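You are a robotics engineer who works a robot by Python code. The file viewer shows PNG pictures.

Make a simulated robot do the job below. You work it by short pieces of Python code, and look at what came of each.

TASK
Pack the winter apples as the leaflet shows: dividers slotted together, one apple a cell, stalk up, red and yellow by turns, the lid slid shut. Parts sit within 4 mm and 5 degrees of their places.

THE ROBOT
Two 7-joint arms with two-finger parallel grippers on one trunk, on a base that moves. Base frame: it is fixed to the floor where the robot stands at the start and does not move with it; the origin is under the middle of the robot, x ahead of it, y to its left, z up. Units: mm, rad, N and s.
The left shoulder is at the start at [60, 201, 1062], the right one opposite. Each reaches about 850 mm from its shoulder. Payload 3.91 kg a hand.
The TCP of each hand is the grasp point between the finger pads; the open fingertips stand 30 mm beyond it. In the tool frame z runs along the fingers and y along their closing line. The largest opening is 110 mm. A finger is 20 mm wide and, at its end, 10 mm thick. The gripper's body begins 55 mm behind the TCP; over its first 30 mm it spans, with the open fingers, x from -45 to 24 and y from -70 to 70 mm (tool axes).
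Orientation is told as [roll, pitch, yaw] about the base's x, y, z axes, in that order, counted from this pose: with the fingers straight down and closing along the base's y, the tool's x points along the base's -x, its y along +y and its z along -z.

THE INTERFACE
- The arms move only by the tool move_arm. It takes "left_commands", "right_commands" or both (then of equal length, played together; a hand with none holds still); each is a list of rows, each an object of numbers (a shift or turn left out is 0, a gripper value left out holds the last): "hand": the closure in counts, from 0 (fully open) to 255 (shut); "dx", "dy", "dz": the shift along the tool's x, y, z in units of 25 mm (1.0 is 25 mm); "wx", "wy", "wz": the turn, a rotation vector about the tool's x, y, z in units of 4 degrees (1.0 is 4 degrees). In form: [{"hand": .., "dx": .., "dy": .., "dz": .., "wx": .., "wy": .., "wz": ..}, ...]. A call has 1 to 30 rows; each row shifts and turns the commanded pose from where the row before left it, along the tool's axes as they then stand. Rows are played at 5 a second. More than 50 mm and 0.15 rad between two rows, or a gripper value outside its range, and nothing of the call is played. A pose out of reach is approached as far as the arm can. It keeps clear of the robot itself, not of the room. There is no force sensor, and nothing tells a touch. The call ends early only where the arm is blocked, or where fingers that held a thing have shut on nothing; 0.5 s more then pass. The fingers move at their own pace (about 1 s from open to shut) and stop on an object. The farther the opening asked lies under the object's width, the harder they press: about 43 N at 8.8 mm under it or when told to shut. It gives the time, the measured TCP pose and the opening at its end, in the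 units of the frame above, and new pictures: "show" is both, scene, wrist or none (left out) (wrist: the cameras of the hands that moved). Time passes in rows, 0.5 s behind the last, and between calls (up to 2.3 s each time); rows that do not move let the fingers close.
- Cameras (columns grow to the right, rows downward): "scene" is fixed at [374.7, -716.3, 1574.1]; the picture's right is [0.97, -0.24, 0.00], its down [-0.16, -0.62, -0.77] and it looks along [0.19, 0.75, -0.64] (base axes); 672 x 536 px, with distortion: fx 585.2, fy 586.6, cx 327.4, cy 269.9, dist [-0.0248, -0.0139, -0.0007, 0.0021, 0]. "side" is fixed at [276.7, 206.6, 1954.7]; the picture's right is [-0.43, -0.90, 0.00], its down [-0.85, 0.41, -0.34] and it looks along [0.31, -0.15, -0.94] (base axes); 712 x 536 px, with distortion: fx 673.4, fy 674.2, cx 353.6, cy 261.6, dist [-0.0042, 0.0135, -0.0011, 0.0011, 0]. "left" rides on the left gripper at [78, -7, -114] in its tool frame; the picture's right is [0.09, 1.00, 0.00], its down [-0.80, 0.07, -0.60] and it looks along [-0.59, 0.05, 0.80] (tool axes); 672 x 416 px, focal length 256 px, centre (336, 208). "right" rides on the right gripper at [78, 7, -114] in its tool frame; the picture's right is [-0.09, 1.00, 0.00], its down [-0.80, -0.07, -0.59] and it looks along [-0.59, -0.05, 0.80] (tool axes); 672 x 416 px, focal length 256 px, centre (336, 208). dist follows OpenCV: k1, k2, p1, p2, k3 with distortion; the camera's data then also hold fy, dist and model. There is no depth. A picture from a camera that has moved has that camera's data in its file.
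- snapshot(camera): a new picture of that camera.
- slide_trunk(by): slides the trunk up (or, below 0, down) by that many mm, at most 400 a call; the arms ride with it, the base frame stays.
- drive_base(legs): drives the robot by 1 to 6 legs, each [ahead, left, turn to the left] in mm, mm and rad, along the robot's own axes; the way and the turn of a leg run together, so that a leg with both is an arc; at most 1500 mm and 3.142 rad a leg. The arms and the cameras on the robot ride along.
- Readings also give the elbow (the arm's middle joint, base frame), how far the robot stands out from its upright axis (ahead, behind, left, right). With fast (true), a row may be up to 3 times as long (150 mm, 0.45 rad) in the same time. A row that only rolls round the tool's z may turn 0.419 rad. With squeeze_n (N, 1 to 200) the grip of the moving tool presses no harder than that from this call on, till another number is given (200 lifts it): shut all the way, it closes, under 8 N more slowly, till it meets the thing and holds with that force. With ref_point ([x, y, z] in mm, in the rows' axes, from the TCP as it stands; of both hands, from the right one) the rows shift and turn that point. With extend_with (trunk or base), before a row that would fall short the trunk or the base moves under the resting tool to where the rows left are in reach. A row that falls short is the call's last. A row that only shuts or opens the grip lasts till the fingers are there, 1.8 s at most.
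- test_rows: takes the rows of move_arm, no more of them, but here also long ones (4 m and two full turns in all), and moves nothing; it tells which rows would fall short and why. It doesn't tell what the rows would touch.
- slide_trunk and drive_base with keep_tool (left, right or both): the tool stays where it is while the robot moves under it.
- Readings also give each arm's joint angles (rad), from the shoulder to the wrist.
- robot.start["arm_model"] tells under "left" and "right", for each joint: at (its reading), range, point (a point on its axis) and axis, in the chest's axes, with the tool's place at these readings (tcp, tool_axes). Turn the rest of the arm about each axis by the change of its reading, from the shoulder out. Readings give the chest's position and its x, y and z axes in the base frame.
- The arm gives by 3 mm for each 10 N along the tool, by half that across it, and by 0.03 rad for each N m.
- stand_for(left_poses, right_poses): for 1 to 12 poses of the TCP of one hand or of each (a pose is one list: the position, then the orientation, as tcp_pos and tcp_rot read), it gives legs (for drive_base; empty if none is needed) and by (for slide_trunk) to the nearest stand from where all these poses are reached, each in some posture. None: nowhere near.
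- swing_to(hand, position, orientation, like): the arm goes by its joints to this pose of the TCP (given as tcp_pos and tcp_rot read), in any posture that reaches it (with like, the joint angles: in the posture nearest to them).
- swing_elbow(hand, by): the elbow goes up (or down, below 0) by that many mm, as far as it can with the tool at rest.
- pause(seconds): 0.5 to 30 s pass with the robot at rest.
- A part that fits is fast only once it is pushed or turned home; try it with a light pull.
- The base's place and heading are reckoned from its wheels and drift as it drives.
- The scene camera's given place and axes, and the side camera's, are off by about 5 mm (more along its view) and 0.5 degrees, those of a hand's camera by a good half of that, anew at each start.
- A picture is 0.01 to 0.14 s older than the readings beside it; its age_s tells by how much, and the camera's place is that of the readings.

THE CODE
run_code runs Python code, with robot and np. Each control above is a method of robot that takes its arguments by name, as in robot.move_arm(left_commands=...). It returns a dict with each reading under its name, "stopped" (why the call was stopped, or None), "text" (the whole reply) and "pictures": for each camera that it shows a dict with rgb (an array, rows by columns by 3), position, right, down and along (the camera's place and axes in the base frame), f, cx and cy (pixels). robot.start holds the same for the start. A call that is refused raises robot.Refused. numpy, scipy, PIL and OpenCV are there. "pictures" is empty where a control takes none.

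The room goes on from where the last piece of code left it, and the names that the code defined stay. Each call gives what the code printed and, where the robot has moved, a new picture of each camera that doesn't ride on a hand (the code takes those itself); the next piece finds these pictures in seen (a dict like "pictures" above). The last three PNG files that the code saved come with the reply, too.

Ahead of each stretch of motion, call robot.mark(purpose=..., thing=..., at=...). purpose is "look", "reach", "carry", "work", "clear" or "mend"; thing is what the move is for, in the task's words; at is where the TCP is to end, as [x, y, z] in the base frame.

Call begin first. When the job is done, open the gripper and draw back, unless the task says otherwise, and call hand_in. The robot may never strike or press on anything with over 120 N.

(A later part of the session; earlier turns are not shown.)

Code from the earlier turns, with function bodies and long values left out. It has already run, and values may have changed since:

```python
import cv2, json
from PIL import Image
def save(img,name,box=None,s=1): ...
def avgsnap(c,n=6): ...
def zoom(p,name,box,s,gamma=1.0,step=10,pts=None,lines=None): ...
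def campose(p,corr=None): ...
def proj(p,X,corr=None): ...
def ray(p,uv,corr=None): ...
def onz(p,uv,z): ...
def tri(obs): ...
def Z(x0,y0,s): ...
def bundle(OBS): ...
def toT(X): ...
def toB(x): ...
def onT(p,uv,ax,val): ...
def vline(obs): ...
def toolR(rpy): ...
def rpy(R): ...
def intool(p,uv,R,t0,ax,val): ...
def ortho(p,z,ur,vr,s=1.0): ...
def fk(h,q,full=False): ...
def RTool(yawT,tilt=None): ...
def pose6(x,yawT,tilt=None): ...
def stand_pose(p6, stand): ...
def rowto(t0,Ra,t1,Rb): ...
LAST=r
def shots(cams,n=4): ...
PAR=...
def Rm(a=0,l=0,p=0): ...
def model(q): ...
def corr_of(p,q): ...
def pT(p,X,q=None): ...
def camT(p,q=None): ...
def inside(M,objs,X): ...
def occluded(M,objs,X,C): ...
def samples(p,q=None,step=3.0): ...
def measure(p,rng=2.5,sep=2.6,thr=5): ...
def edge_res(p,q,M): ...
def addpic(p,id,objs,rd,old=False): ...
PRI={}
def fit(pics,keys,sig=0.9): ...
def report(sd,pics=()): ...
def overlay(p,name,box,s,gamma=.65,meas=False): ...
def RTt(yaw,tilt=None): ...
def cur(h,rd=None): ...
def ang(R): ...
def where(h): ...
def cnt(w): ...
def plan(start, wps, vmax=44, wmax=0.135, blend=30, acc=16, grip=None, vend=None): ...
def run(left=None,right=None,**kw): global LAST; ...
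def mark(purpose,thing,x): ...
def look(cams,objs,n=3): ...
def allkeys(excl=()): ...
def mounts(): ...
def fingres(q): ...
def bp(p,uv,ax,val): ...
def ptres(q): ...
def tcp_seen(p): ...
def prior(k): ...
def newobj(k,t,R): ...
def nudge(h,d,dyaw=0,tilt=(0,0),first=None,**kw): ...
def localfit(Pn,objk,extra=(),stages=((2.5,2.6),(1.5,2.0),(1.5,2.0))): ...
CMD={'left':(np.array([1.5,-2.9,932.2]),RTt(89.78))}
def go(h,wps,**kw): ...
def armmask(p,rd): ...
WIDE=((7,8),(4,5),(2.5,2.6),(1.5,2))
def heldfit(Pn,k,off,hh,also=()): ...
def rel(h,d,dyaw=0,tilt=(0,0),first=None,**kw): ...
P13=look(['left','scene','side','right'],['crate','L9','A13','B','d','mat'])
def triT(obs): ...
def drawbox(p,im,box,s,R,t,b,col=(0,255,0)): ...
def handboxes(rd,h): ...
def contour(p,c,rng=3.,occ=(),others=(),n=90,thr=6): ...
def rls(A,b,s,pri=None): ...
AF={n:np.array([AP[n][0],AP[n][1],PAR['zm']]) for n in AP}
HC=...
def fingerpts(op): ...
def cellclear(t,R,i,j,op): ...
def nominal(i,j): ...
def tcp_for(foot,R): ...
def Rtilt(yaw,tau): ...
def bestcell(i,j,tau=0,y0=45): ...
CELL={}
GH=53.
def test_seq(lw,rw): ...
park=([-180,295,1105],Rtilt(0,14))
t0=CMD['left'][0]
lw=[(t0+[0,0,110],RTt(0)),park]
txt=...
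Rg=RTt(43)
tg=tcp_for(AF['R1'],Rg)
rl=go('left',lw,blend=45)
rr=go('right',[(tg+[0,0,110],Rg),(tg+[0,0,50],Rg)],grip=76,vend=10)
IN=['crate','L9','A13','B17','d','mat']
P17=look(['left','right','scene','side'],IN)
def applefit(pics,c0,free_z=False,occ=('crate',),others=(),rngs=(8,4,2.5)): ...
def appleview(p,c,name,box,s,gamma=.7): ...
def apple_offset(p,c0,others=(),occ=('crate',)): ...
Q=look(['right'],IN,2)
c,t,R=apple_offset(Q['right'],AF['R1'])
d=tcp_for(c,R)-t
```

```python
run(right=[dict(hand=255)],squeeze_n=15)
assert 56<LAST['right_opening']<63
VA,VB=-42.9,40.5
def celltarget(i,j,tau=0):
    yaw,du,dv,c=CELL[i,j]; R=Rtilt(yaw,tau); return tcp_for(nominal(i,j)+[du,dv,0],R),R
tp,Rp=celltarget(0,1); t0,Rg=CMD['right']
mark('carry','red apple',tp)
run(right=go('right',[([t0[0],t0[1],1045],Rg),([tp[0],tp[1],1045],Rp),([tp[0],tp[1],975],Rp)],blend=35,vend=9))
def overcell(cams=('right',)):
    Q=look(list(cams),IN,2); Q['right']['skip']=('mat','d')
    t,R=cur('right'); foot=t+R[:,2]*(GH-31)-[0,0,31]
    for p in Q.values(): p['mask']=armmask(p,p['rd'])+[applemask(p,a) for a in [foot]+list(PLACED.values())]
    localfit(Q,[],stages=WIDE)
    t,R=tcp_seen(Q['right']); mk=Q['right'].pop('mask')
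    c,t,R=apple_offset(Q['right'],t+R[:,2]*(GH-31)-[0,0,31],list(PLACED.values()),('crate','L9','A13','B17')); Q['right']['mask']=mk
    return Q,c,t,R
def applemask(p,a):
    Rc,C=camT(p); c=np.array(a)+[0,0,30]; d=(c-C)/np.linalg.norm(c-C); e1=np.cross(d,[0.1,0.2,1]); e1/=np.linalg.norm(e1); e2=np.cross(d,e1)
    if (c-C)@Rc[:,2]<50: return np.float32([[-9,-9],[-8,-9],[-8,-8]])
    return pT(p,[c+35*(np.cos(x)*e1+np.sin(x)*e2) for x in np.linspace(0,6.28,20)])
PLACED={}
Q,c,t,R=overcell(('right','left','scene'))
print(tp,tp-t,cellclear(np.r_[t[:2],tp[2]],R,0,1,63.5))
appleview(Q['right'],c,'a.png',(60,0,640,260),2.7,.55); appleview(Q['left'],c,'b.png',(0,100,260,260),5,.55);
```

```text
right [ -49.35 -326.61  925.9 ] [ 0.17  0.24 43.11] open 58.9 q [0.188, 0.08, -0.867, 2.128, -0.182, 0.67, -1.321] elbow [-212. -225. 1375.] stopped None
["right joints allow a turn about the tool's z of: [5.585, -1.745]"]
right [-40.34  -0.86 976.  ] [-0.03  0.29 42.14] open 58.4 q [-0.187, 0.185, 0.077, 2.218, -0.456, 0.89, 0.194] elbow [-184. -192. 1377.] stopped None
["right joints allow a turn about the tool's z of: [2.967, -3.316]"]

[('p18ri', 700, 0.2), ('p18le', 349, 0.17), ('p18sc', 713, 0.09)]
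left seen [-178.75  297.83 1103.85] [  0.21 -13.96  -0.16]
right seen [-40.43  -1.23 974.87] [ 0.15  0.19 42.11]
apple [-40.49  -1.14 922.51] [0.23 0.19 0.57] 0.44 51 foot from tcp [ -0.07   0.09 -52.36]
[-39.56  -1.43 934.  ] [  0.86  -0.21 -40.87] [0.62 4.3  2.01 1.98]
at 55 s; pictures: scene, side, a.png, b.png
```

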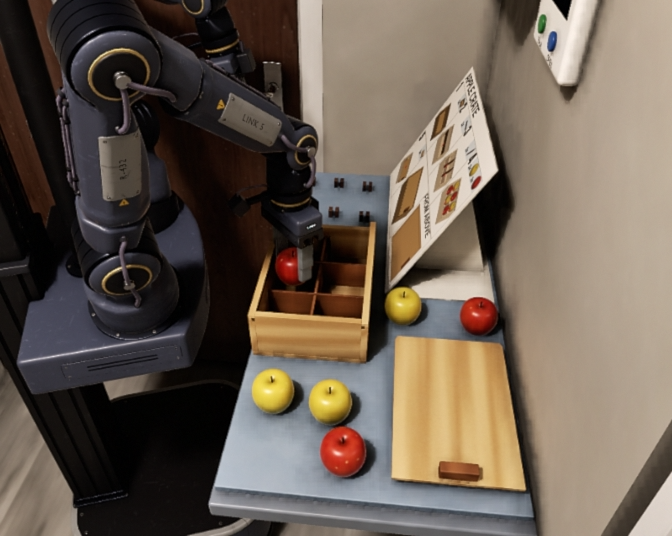

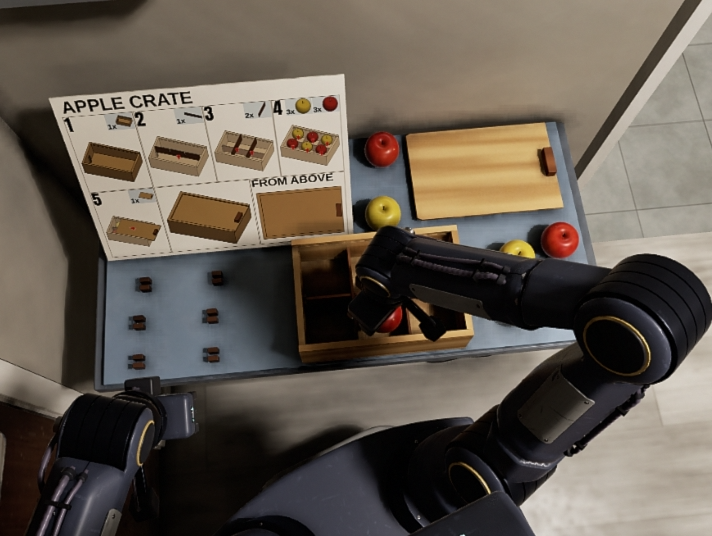

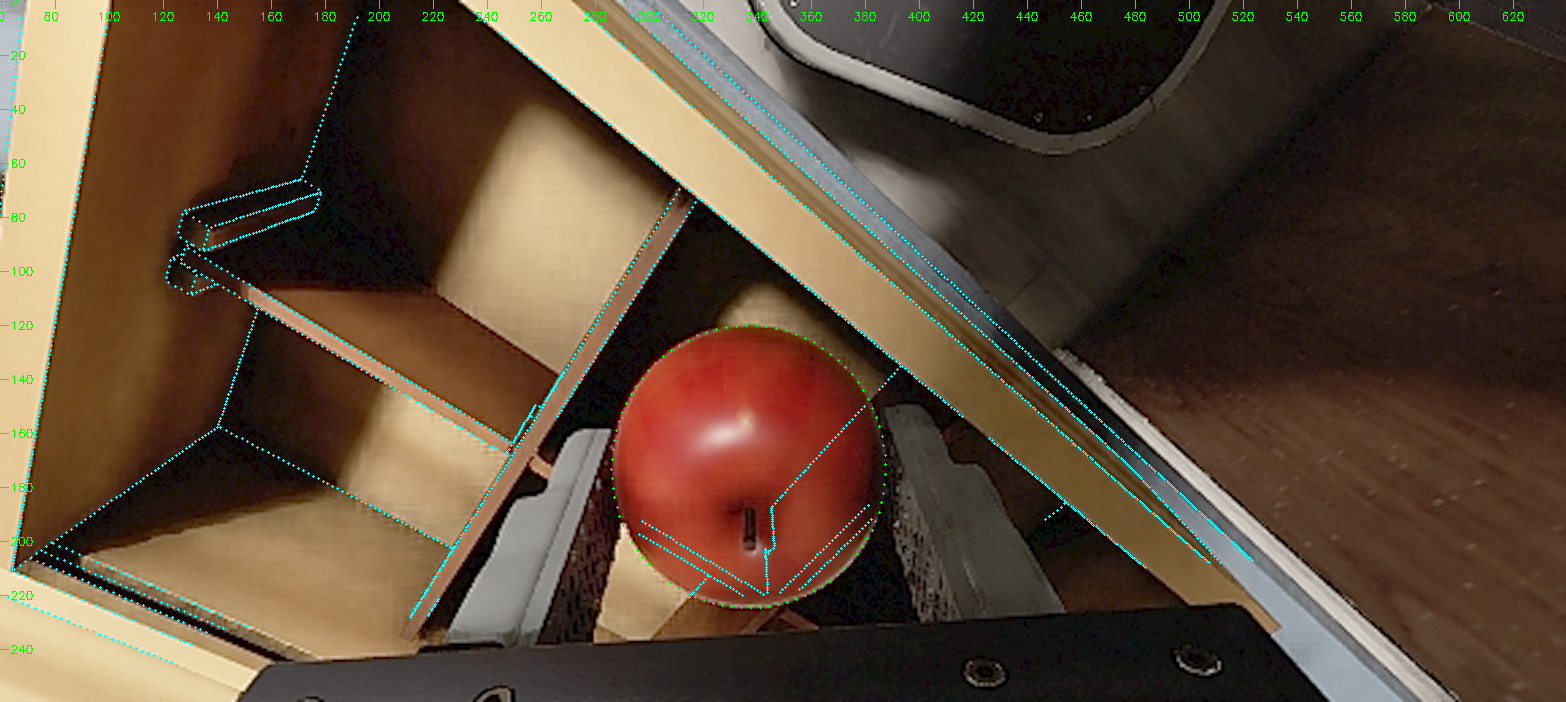

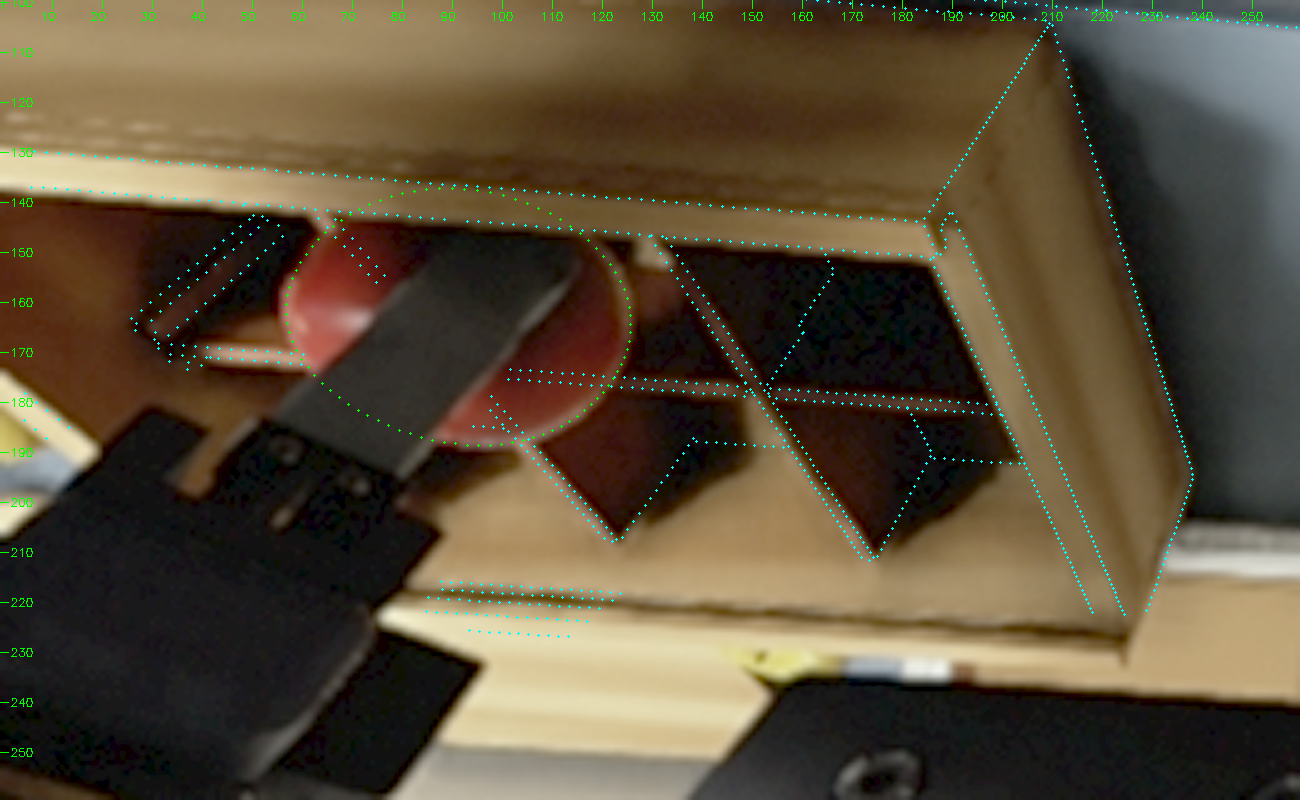

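```python
def setdown(tp,c,t,i,j):
    d=tp-t; dz=881.0-c[2]-.6
    assert np.abs(d[:2]).max()<4 and -48<dz<-34,(d,dz)
    run(right=rel('right',[d[0],d[1],dz],first=[d[0],d[1],-7],acc=5,vmax=13,vend=3,blend=2))
    Q,c,t,R=overcell(); print('clear',cellclear(t,R,i,j,63),'off nominal',c-nominal(i,j))
    return Q,c,t,R
Q,c,t,R=setdown(tp,c,t,0,1)
appleview(Q['right'],c,'a.png',(140,40,560,260),3.6,.55)
assert c[2]<883.5
run(right=[dict(hand=cnt(63))])
Q,c,t,R=overcell(); print('clear',cellclear(t,R,0,1,63),'off nominal',c-nominal(0,1))
zoom(Q['right'],'b.png',(140,40,560,260),3.6,.55);
```

```text
right [-39.99  -0.94 934.  ] [ 0.05  0.2  42.14] open 58.4 q [-0.173, 0.295, 0.037, 2.269, -0.539, 0.73, 0.257] elbow [-155. -174. 1373.] stopped None
["right joints allow a turn about the tool's z of: [4.363, -3.491]"]

[('p19ri', 473, 0.16)]
right seen [-40.37  -0.38 932.8 ] [ 0.2   0.15 42.09]
apple [-40.87  -0.44 881.21] [0.34 0.17 0.54] 0.01 34 foot from tcp [ -0.5   -0.07 -51.59]
clear [ 0.86  1.05 -0.68  1.28] off nominal [-0.56  1.99  0.21]
right [-40.09  -0.66 933.5 ] [ 0.05  0.2  42.14] open 62.5 q [-0.173, 0.297, 0.037, 2.267, -0.539, 0.73, 0.257] elbow [-155. -174. 1373.] stopped None
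["right joints allow a turn about the tool's z of: [4.363, -3.491]"]

[('p20ri', 474, 0.16)]
right seen [-40.42  -0.27 932.31] [ 0.17  0.22 42.07]
apple [-41.13  -0.74 881.71] [0.3  0.16 0.49] 0.04 40 foot from tcp [ -0.71  -0.47 -50.6 ]
clear [ 0.81  1.12 -0.58 -2.46] off nominal [-0.82  1.69  0.71]
at 58 s; pictures: scene, side, a.png, b.png
```

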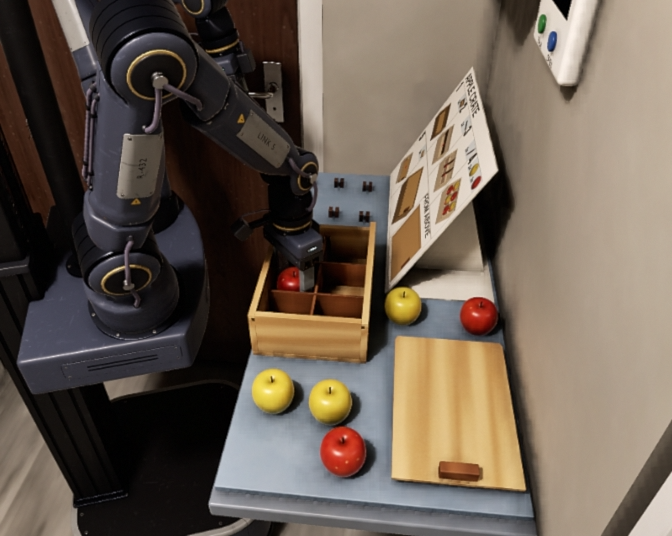

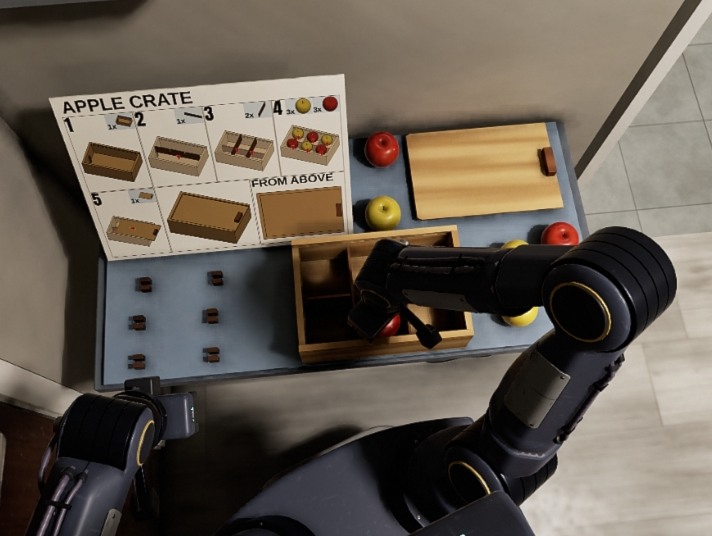

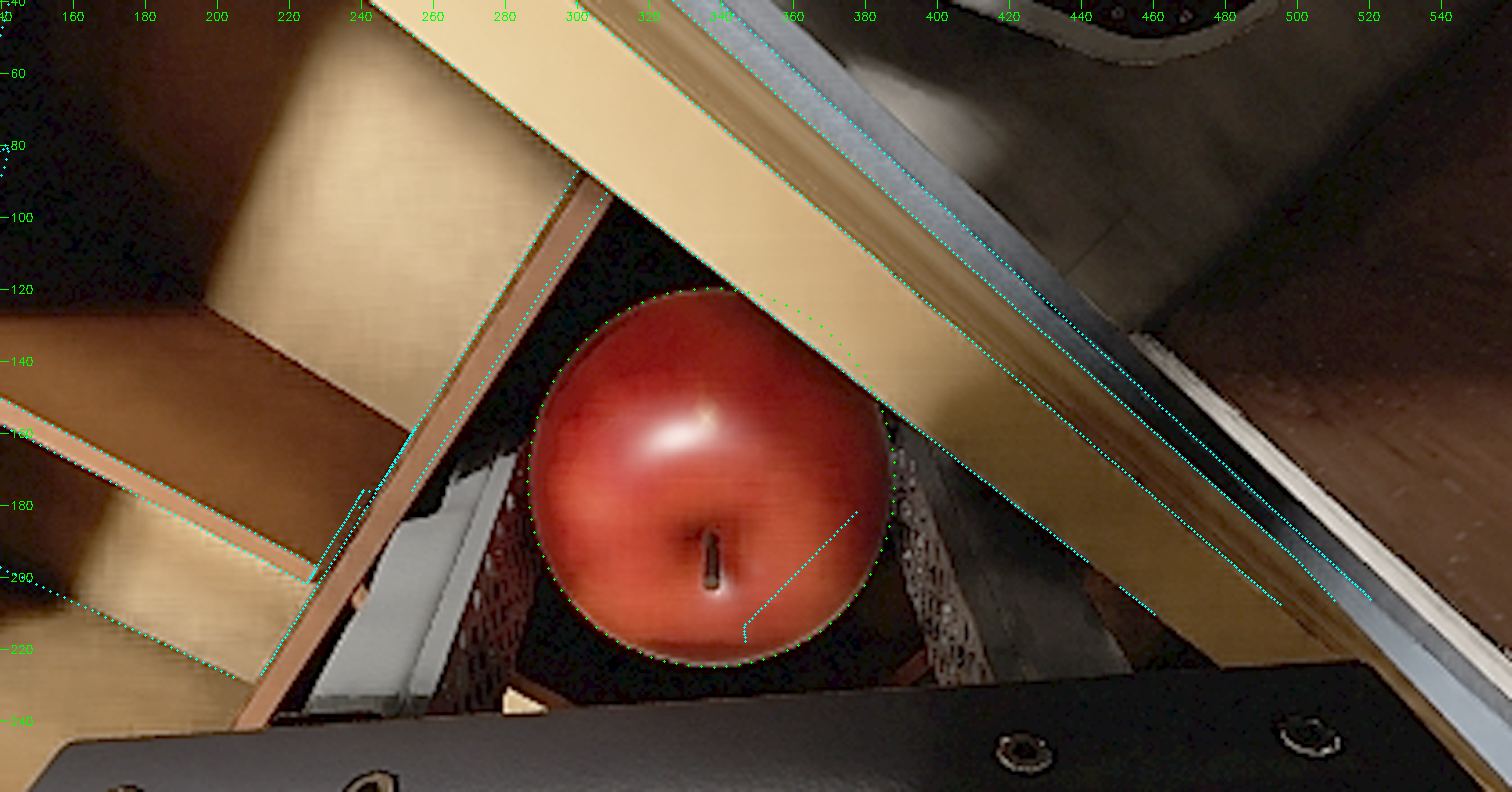

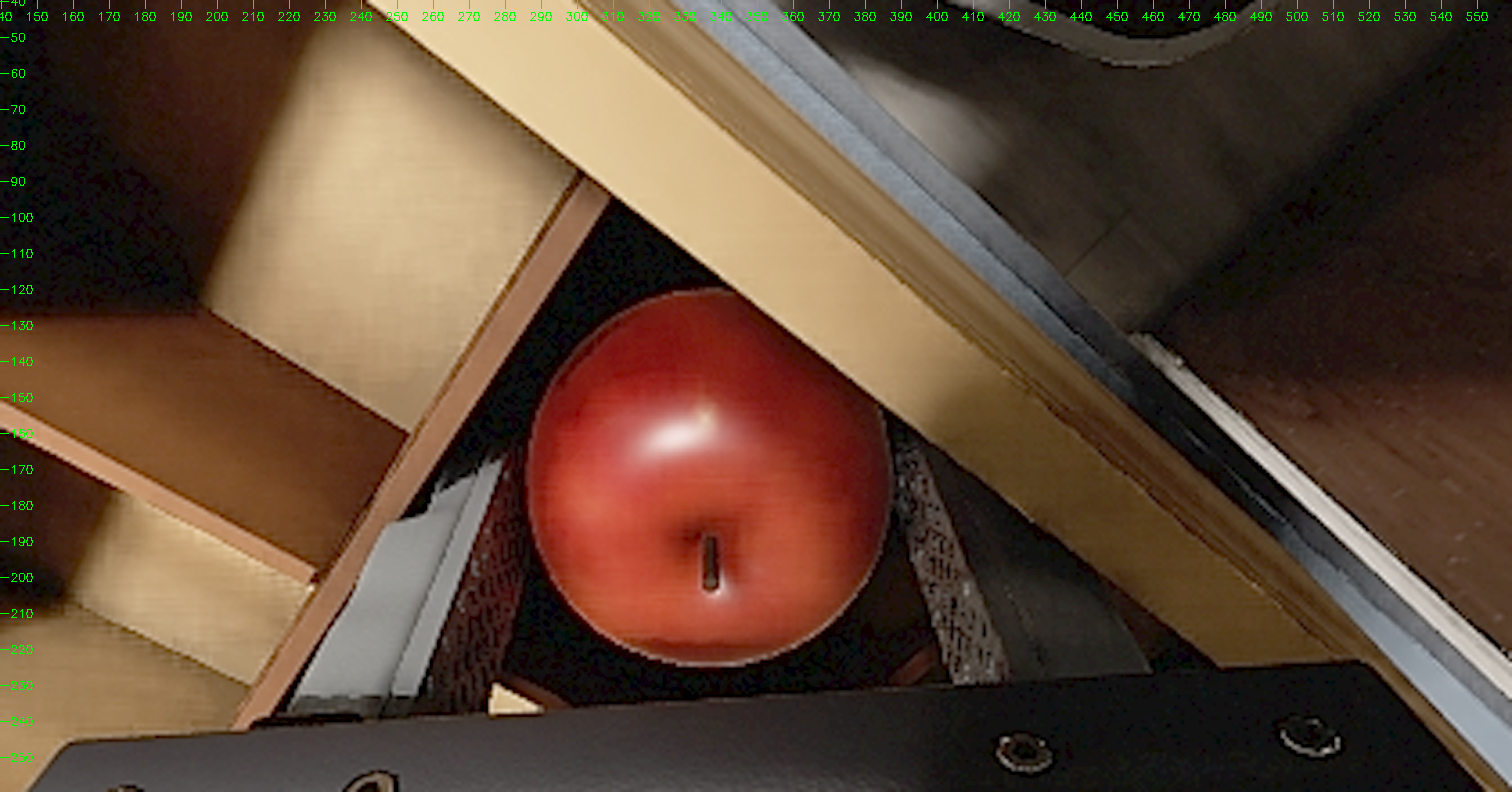

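```python
PLACED['R1']=c.copy(); PLACED['R1'][2]=881
GH=54.
NAME={'R':'red apple','Y':'yellow apple'}
def toapple(prev,n,Rg,op=75,via=None):
    t0,R0_=CMD['right']; tg=tcp_for(AF[n],Rg)+[.7,-.2,.3]
    wps=[([t0[0],t0[1],1040],R0_)]+(via or [([tg[0],tg[1],1040],Rg)])+[(tg,Rg)]
    rows,ps=plan(CMD['right'],[(np.array(a,float),b) for a,b in wps],blend=38,acc=7,vend=10); CMD['right']=ps[-1]
    k=next(i for i in range(len(rows)) if ps[i][0][2]>1005); rows[k]['hand']=cnt(op)
    mark('reach',NAME[n[0]],tg)
    run(right=rows)
    Q=look(['right','scene','side'],IN,2)
    c,t,R=apple_offset(Q['right'],AF[n],[AF[m] for m in AF if m not in PLACED]); d=tcp_for(c,R)-t; print('to go',d,'tool',R.T@d)
    return Q,c,d
def checkplaced(Q,name='c.png'):
    for p in (Q['scene'],Q['side']): p['mask']=armmask(p,p['rd'])
    for n in PLACED:
        c,sd_,md,k=applefit([Q['scene'],Q['side']],PLACED[n],False,('crate','L9','A13','B17'),list(PLACED.values()),rngs=(2,1.5)); print(n,c,'off',c-nominal(*WHERE[n]),sd_,k)
    a=appleview(Q['side'],list(PLACED.values()),None,(280,215,490,375),4,.6); b=appleview(Q['scene'],list(PLACED.values()),None,(235,210,395,370),4,.6)
    Image.fromarray(np.hstack([a,b])).save(name)
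WHERE=dict(R1=(0,1),Y2=(0,0),R2=(1,0),Y1=(0,2),Y3=(1,1),R3=(1,2))
Q,c,d=toapple('R1','Y2',RTt(48),73)
appleview(Q['right'],c,'a.png',(140,40,560,260),3); checkplaced(Q)
```

```text
right [  46.79 -236.46  926.1 ] [ 0.2   0.13 48.1 ] open 72.8 q [0.286, 0.229, -0.368, 2.004, -0.295, 0.735, -0.925] elbow [-163. -220. 1368.] stopped None
["right joints allow a turn about the tool's z of: [5.236, -2.269]"]
apple [  47.09 -237.98  873.53] [0.16 0.15 0.42] 0.24 74 foot from tcp [ -0.61  -0.33 -52.75]
to go [-0.61 -0.41  1.25] tool [ 0.71  0.18 -1.25]
R1 [-40.82  -1.41 881.  ] off [-0.51  1.02  0.  ] [0.35 0.31 0.  ] 55
at 62 s; pictures: scene, side, a.png, c.png
```

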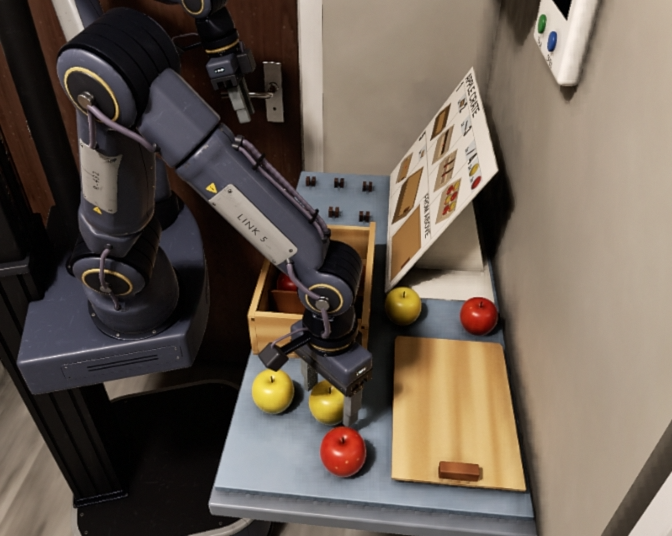

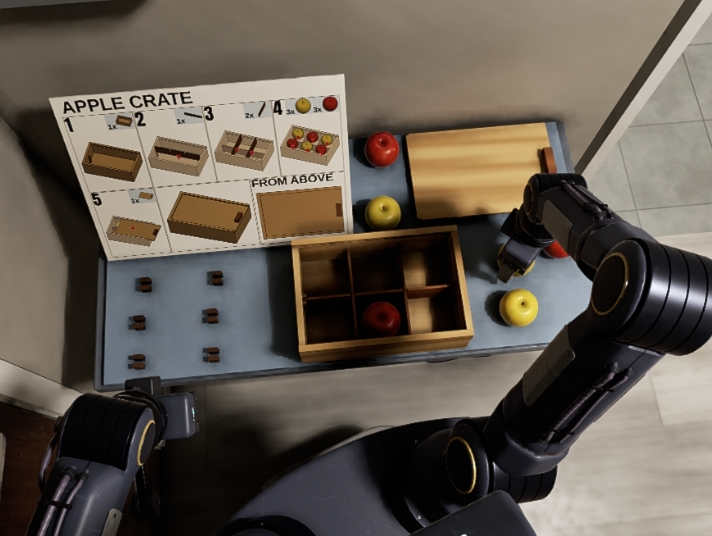

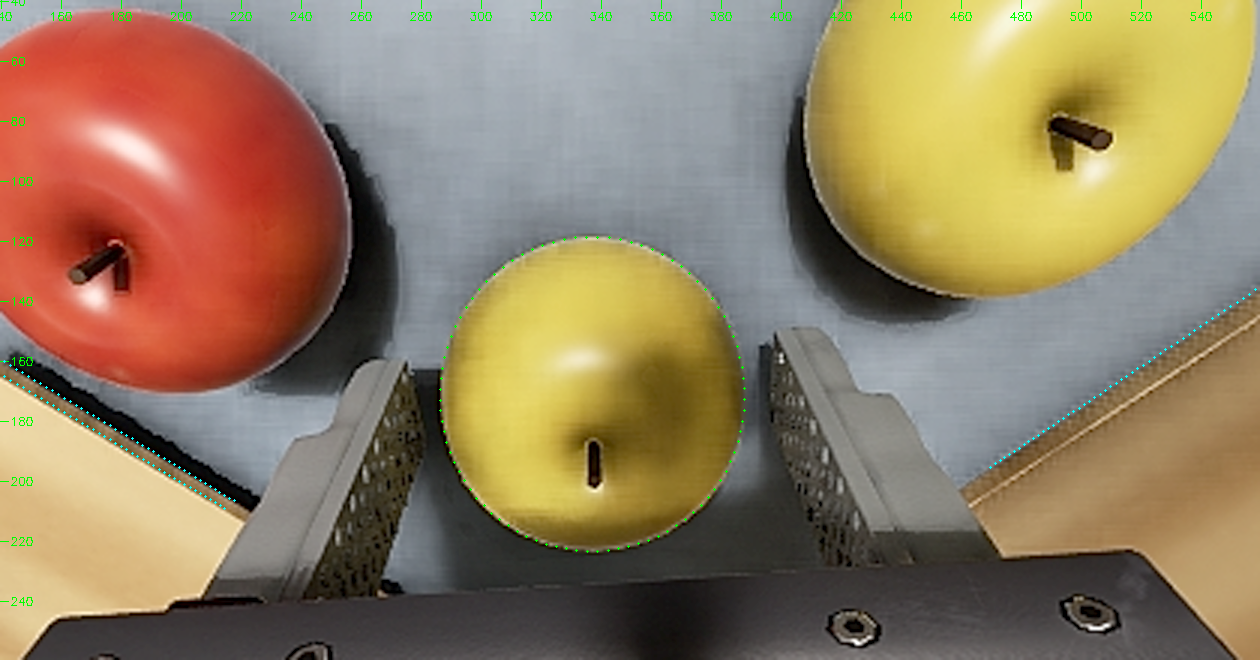

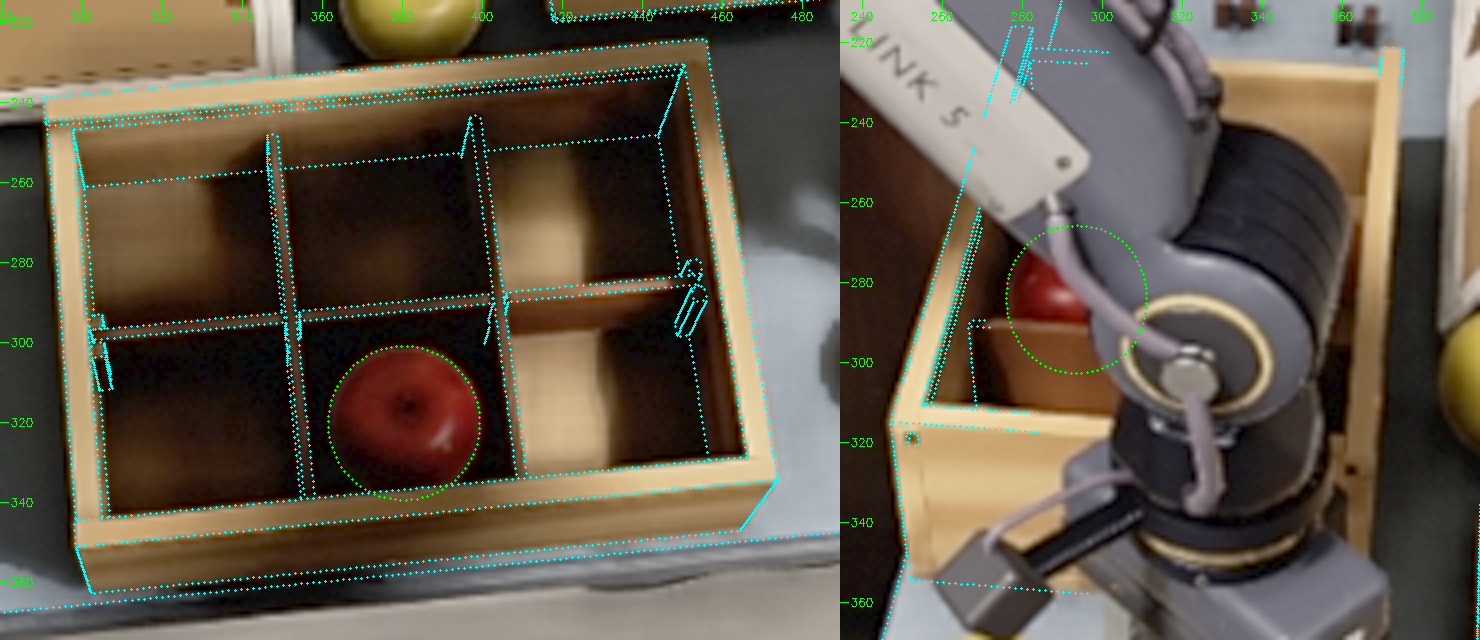

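```python
CELL[0,0]=(44.5,1.4,1.4,None); CELL[1,0]=(44.5,-1.4,1.4,None); CELL[0,2]=(46,1.7,-.5,None); CELL[1,1]=(42,-.6,.7,None); CELL[1,2]=(45,.3,1.0,None)
for k in CELL: tp,Rp=celltarget(*k,9 if k==(1,2) else 0); print(k,cellclear(tp,Rp,*k,62.3))
def gripcarry(n,d,tau=0,via=None):
    if np.abs(d).max()>.8:
        assert np.abs(d).max()<4
        rows=rel('right',d); rows[-1]['hand']=255; rows+=[dict(hand=255)]
    else: rows=[dict(hand=255)]
    run(right=rows,squeeze_n=15)
    if LAST['right_opening']>60.5: run(right=[dict(hand=255)])
    assert 56<LAST['right_opening']<61
    tp,Rp=celltarget(*WHERE[n],tau); t0,Rg=CMD['right']
    mark('carry',NAME[n[0]],tp); tq=tp+[.5,-.2,0]
    run(right=go('right',(via or [([t0[0],t0[1],1045],Rg)])+[([tq[0],tq[1],1045],Rp),([tq[0],tq[1],tp[2]+40],Rp)],blend=35,vend=9))
    Q,c,t,R=overcell(); print('to go',tp-t)
    return Q,c,t,R,tp
def release(n):
    w=LAST['right_opening']+4
    run(right=[dict(hand=cnt(w))])
    Q,c,t,R=overcell(); print('off nominal',c-nominal(*WHERE[n])); PLACED[n]=np.r_[c[:2],881]
    return Q,c
Q,c,t,R,tp=gripcarry('Y2',d)
appleview(Q['right'],c,'a.png',(140,40,560,260),3,.55)
Q,c,t,R=setdown(tp,c,t,0,0)
appleview(Q['right'],c,'b.png',(140,40,560,260),3,.55)
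assert c[2]<883.5 and np.hypot(*(c-nominal(0,0))[:2])<3.2
Q,c=release('Y2'); zoom(Q['right'],'c.png',(140,40,560,260),3,.55);
```

```text
(0, 0) [1.43 2.21 1.26 2.97]
(0, 1) [1.95 3.87 2.2  2.66]
(0, 2) [1.07 1.33 1.99 1.03]
(1, 0) [2.04 1.43 1.26 2.97]
(1, 1) [3.85 1.8  1.9  2.96]
(1, 2) [1.65 1.81 1.2  1.38]
right [  45.7  -237.82  928.4 ] [ 0.15  0.25 48.1 ] open 63.6 q [0.286, 0.225, -0.368, 2.005, -0.295, 0.74, -0.927] elbow [-163. -221. 1365.] stopped None
["right joints allow a turn about the tool's z of: [5.236, -2.269]"]
right [  45.81 -238.42  927.7 ] [ 0.16  0.01 48.1 ] open 56.4 q [0.288, 0.223, -0.368, 2.005, -0.293, 0.738, -0.929] elbow [-166. -221. 1364.] stopped None
["right joints allow a turn about the tool's z of: [5.236, -2.269]"]
right [-39.22 -83.05 976.3 ] [ 0.08  0.   45.  ] open 56.4 q [-0.016, 0.014, -0.03, 2.297, -0.457, 0.878, -0.145] elbow [-232. -225. 1381.] stopped None
["right joints allow a turn about the tool's z of: [3.142, -2.793]"]

[('p22ri', 356, 0.14)]
right seen [-39.52 -83.15 976.05] [ 0.15 -0.17 44.87]
apple [-39.49 -82.93 921.97] [0.21 0.19 0.56] 0.03 47 foot from tcp [  0.03   0.23 -54.08]
to go [  0.6   -1.08 -41.05]
right [-40.19 -84.47 936.  ] [ 0.16  0.24 44.54] open 56.4 q [0.016, 0.127, -0.066, 2.344, -0.531, 0.716, -0.096] elbow [-197. -217. 1379.] stopped None
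["right joints allow a turn about the tool's z of: [3.142, -2.967]"]

[('p23ri', 300, 0.14)]
right seen [-39.13 -85.06 936.45] [ 0.09 -0.03 44.53]
apple [-39.21 -85.02 882.39] [0.25 0.19 0.57] 0.05 38 foot from tcp [ -0.08   0.04 -54.05]
clear [0.95 2.15 0.16 3.52] off nominal [1.1  0.62 1.39]
right [-37.93 -83.96 934.4 ] [ 0.08  0.32 44.54] open 60.3 q [0.016, 0.131, -0.066, 2.347, -0.534, 0.71, -0.093] elbow [-195. -215. 1375.] stopped None
["right joints allow a turn about the tool's z of: [3.142, -2.967]"]

[('p24ri', 310, 0.12)]
right seen [-39.43 -84.92 935.22] [ 0.    0.04 44.46]
apple [-39.28 -85.23 883.22] [0.23 0.18 0.46] 0.03 42 foot from tcp [  0.15  -0.3  -52.  ]
off nominal [1.03 0.41 2.22]
at 69 s; pictures: scene, side, a.png, b.png, c.png
```

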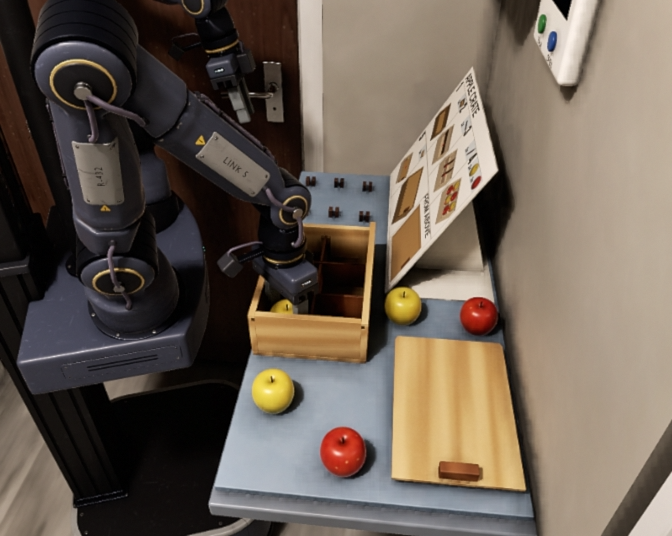

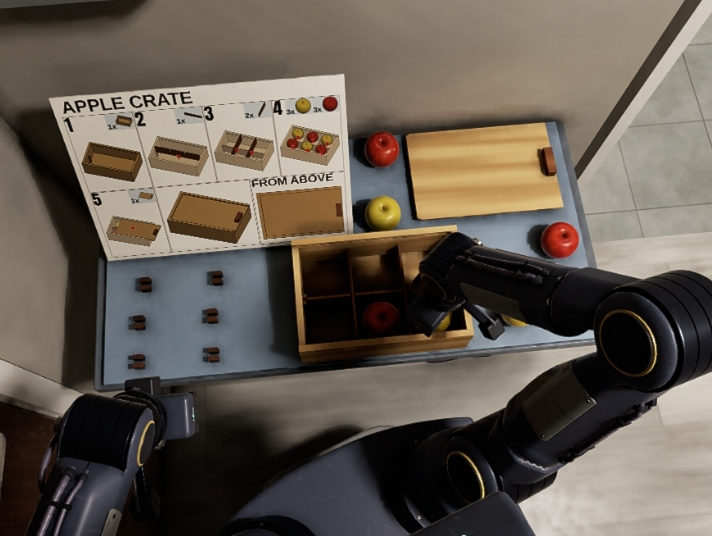

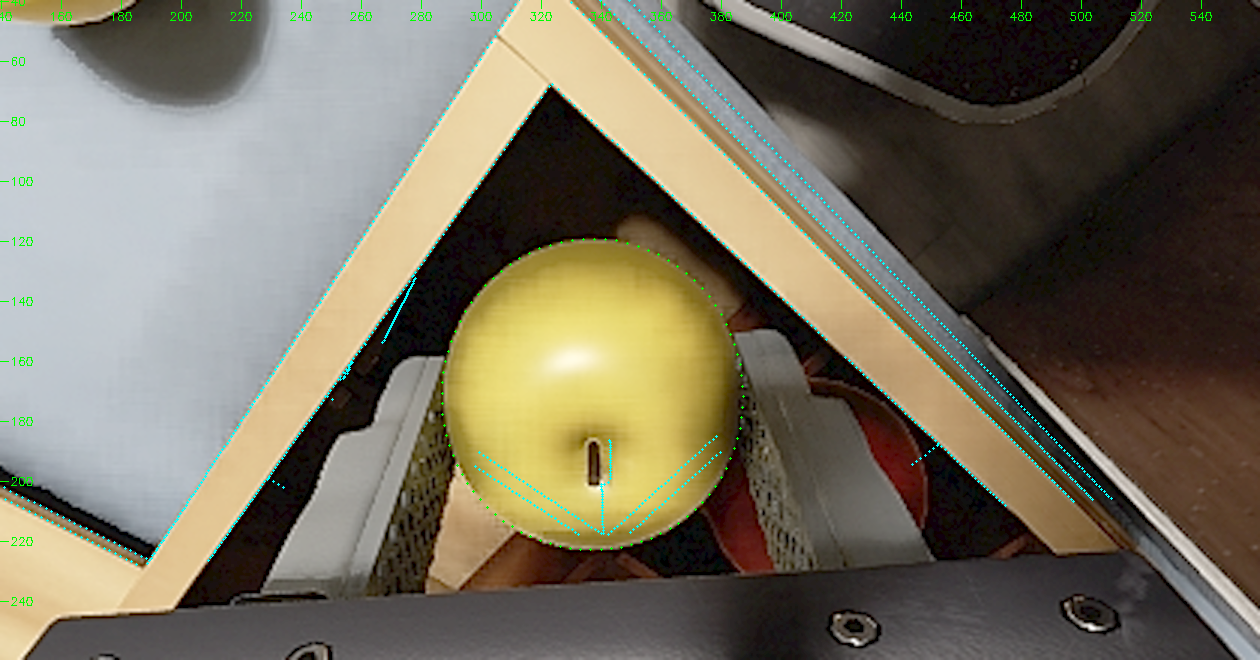

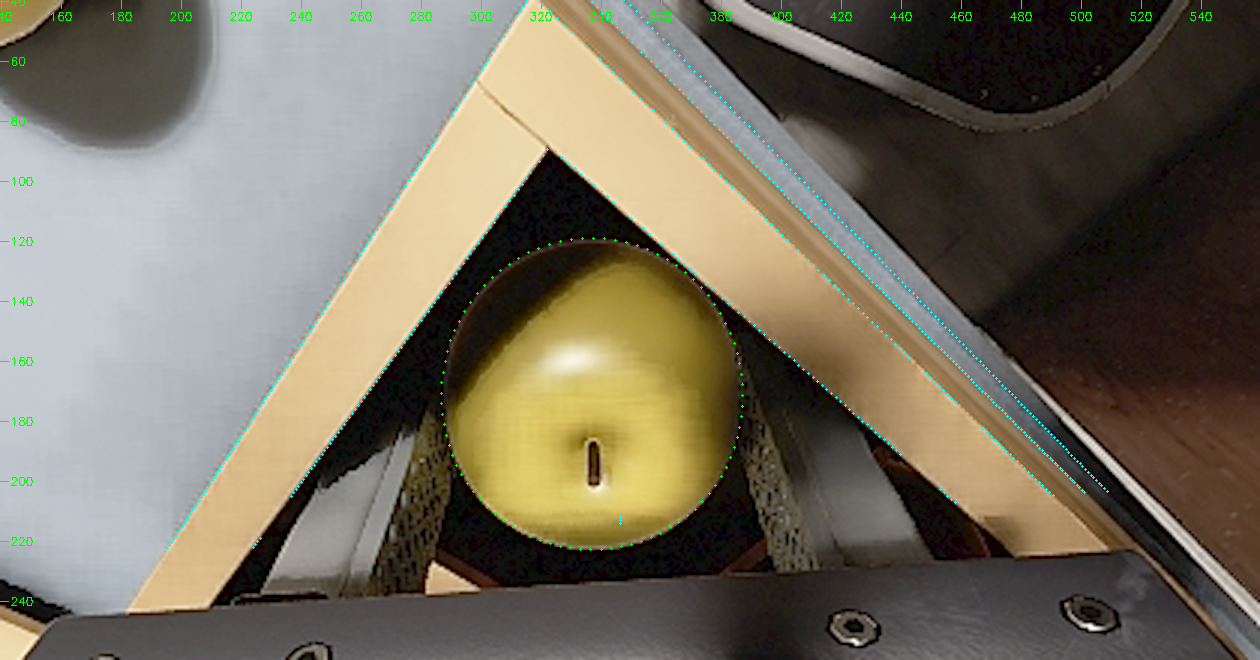

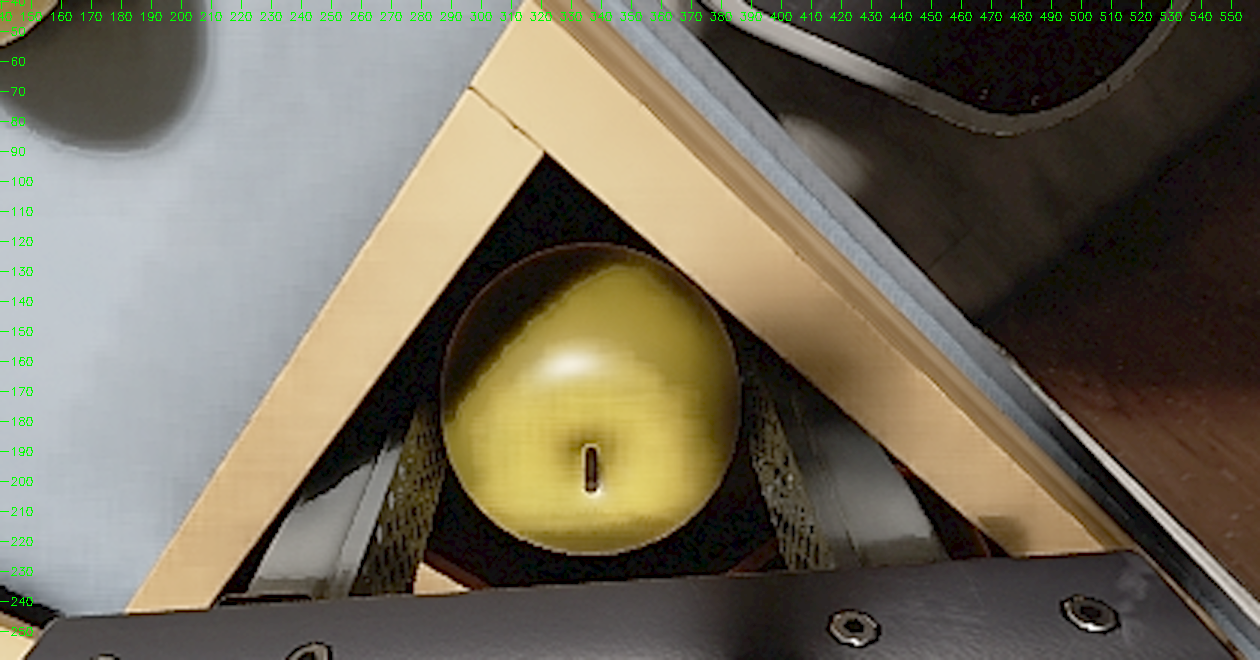

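```python
mark('clear','yellow apple',np.r_[CMD['right'][0][:2],1040])
run(right=[dict(hand=cnt(63.4))])
def release(n):
    run(right=[dict(hand=cnt(63))])
    Q,c,t,R=overcell(); print('off nominal',c-nominal(*WHERE[n])); PLACED[n]=np.r_[c[:2],881]
    return Q,c
Q,c,d=toapple('Y2','R2',RTt(44.5),75)
appleview(Q['right'],c,'a.png',(140,40,560,260),3); checkplaced(Q)
```

```text
right [-38.92 -84.43 935.5 ] [ 0.08  0.32 44.6 ] open 63.2 q [0.016, 0.133, -0.066, 2.344, -0.532, 0.712, -0.094] elbow [-195. -215. 1375.] stopped None
["right joints allow a turn about the tool's z of: [3.142, -2.967]"]
right [  71.52 -315.91  925.4 ] [ 0.08  0.32 44.54] open 75.4 q [0.387, 0.323, -0.49, 1.792, -0.115, 0.806, -1.192] elbow [-133. -226. 1347.] stopped None
["right joints allow a turn about the tool's z of: [5.061, -1.92]"]
apple [  72.13 -316.34  874.4 ] [0.16 0.14 0.43] 0.21 69 foot from tcp [ -0.94   0.4  -52.53]
to go [-0.92  0.35  1.47] tool [ 0.41  0.89 -1.46]
R1 [-40.96  -2.23 881.  ] off [-0.65  0.2   0.  ] [0.36 0.33 0.  ] 48
Y2 [-39.57 -85.32 881.  ] off [0.74 0.31 0.  ] [0.34 0.33 0.  ] 56
at 73 s; pictures: scene, side, a.png, c.png
```

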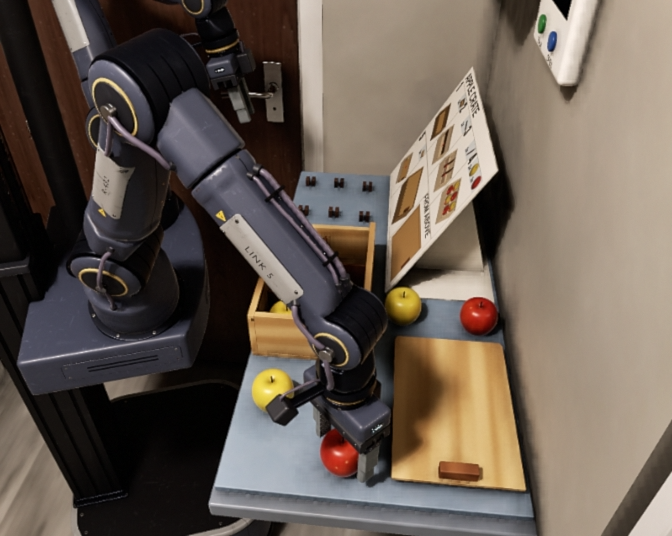

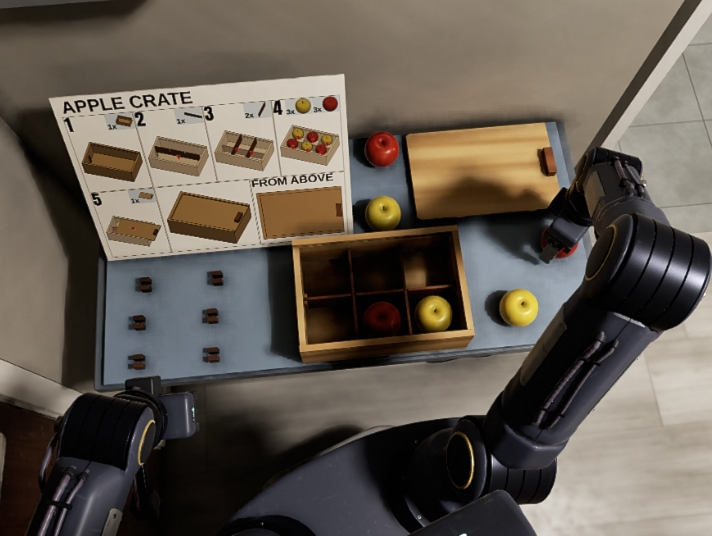

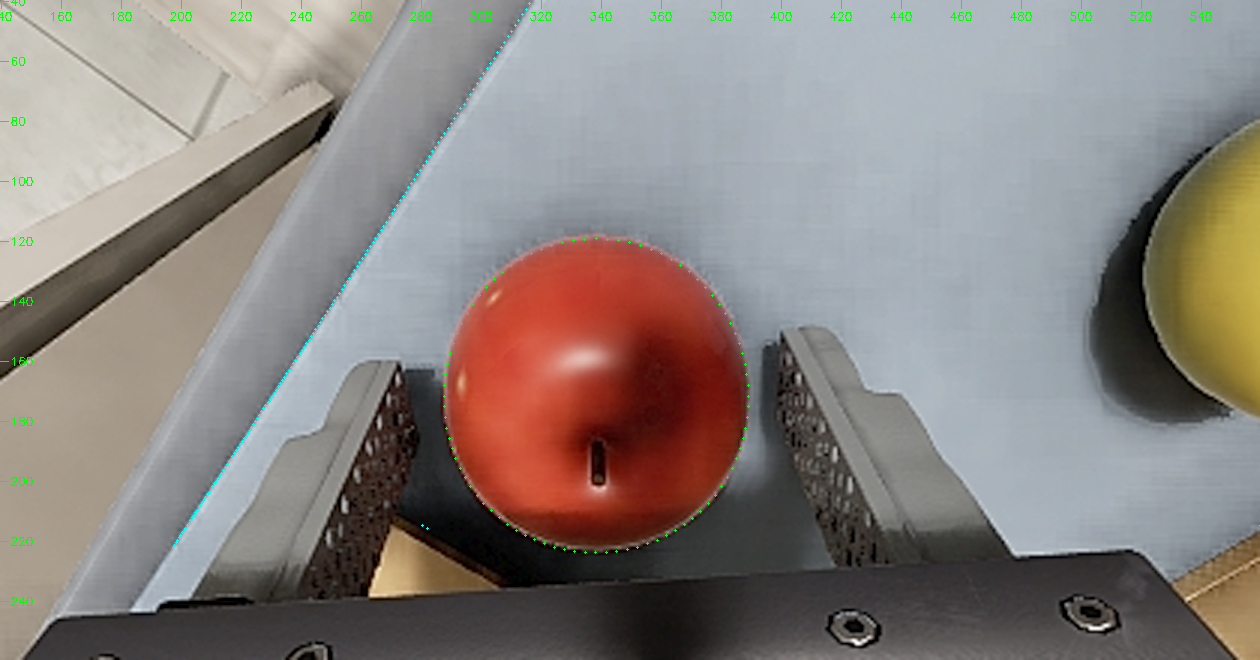

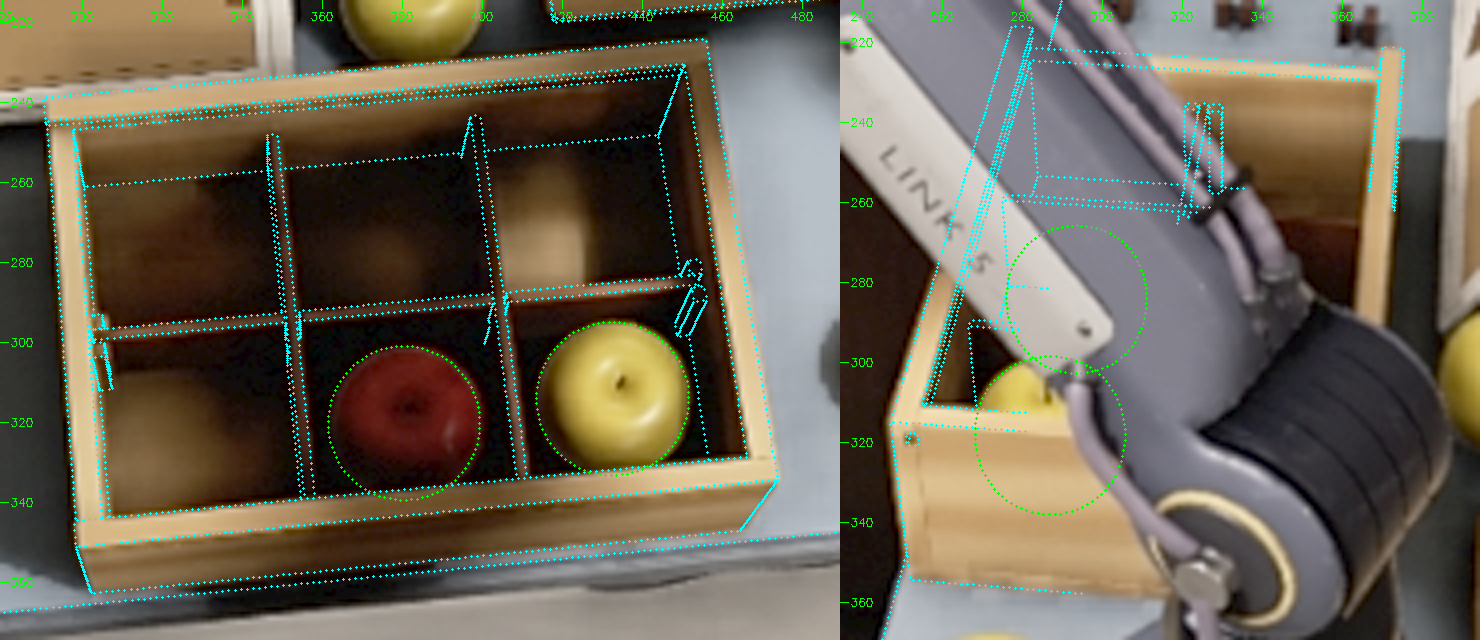

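```python
def toapple(prev,n,Rg,op=75,via=None):
    t0,R0_=CMD['right']; tg=tcp_for(AF[n],Rg)+[0,-.2,1.0]
    wps=[([t0[0],t0[1],1040],R0_)]+(via or [([tg[0],tg[1],1040],Rg)])+[(tg,Rg)]
    rows,ps=plan(CMD['right'],[(np.array(a,float),b) for a,b in wps],blend=38,acc=7,vend=10); CMD['right']=ps[-1]
    k=next(i for i in range(len(rows)) if ps[i][0][2]>1005); rows[k]['hand']=cnt(op)
    mark('reach',NAME[n[0]],tg)
    run(right=rows)
    Q=look(['right','scene','side'],IN,2)
    c,t,R=apple_offset(Q['right'],AF[n],[AF[m] for m in AF if m not in PLACED]); d=tcp_for(c,R)-t; print('to go',d,'tool',R.T@d)
    return Q,c,d
def gripcarry(n,d,tau=0,via=None):
    rows=[dict(hand=255)]
    if np.abs(d).max()>.9:
        assert np.abs(d).max()<4
        rows=rel('right',d*[1,1,.6])+rows
    run(right=rows,squeeze_n=15)
    assert 55.5<LAST['right_opening']<61
    tp,Rp=celltarget(*WHERE[n],tau); t0,Rg=CMD['right']
    mark('carry',NAME[n[0]],tp); tq=tp+[.6,-.5,0]
    run(right=go('right',(via or [([t0[0],t0[1],1045],Rg)])+[([tq[0],tq[1],1045],Rp),([tq[0],tq[1],tp[2]+40],Rp)],blend=35,vend=9))
    Q,c,t,R=overcell(); print('to go',tp-t)
    return Q,c,t,R,tp
def pack(n,d,**kw):
    Q,c,t,R,tp=gripcarry(n,d,**kw)
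    Q,c,t,R=setdown(tp,c,t,*WHERE[n])
    appleview(Q['right'],c,'b.png',(140,40,560,260),3,.55)
    assert c[2]<884 and np.hypot(*(c-nominal(*WHERE[n]))[:2])<3.0
    Q,c=release(n); appleview(Q['right'],c,'b.png',(140,40,560,260),3,.55)
    assert np.hypot(*(c-nominal(*WHERE[n]))[:2])<3.3
pack('R2',d)
Q,c,d=toapple('R2','Y1',RTt(46),75)
appleview(Q['right'],c,'a.png',(140,40,560,260),2); checkplaced(Q)
```

```text
right [  70.89 -316.79  927.3 ] [ 0.    0.24 44.54] open 58.7 q [0.387, 0.316, -0.49, 1.799, -0.119, 0.805, -1.192] elbow [-137. -229. 1351.] stopped None
["right joints allow a turn about the tool's z of: [5.236, -1.92]"]
right [ 40.04 -83.23 975.4 ] [ 0.04  0.12 44.49] open 58.4 q [-0.073, 0.199, -0.187, 2.042, -0.4, 0.906, -0.286] elbow [-177. -202. 1376.] stopped None
["right joints allow a turn about the tool's z of: [4.712, -2.793]"]

[('p26ri', 597, 0.26)]
right seen [ 40.14 -83.51 974.46] [ 0.04  0.02 44.47]
apple [ 40.39 -83.2  921.41] [0.21 0.18 0.49] 0.22 49 foot from tcp [  0.25   0.31 -53.04]
to go [  1.15  -0.72 -39.46]
right [ 42.28 -84.96 935.2 ] [ 0.04  0.04 44.54] open 58.4 q [-0.035, 0.293, -0.206, 2.079, -0.419, 0.763, -0.284] elbow [-147. -188. 1368.] stopped None
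["right joints allow a turn about the tool's z of: [4.712, -2.967]"]

[('p27ri', 306, 0.09)]
right seen [ 42.04 -84.96 937.09] [ 0.07  0.03 44.57]
apple [ 42.08 -84.75 884.16] [0.23 0.19 0.62] 0.05 39 foot from tcp [  0.04   0.22 -52.93]
clear [2.51 0.39 0.28 3.45] off nominal [-0.61  0.89  3.16]
Traceback (most recent call last):
  File "code46", line 31, in <module>
    pack('R2',d)
    ~~~~^^^^^^^^
  File "code46", line 28, in pack
    assert c[2]<884 and np.hypot(*(c-nominal(*WHERE[n]))[:2])<3.0
           ^^^^^^^^^^^^^^^^^^^^^^^^^^^^^^^^^^^^^^^^^^^^^^^^^^^^^^
AssertionError
at 80 s; pictures: scene, side, b.png
```

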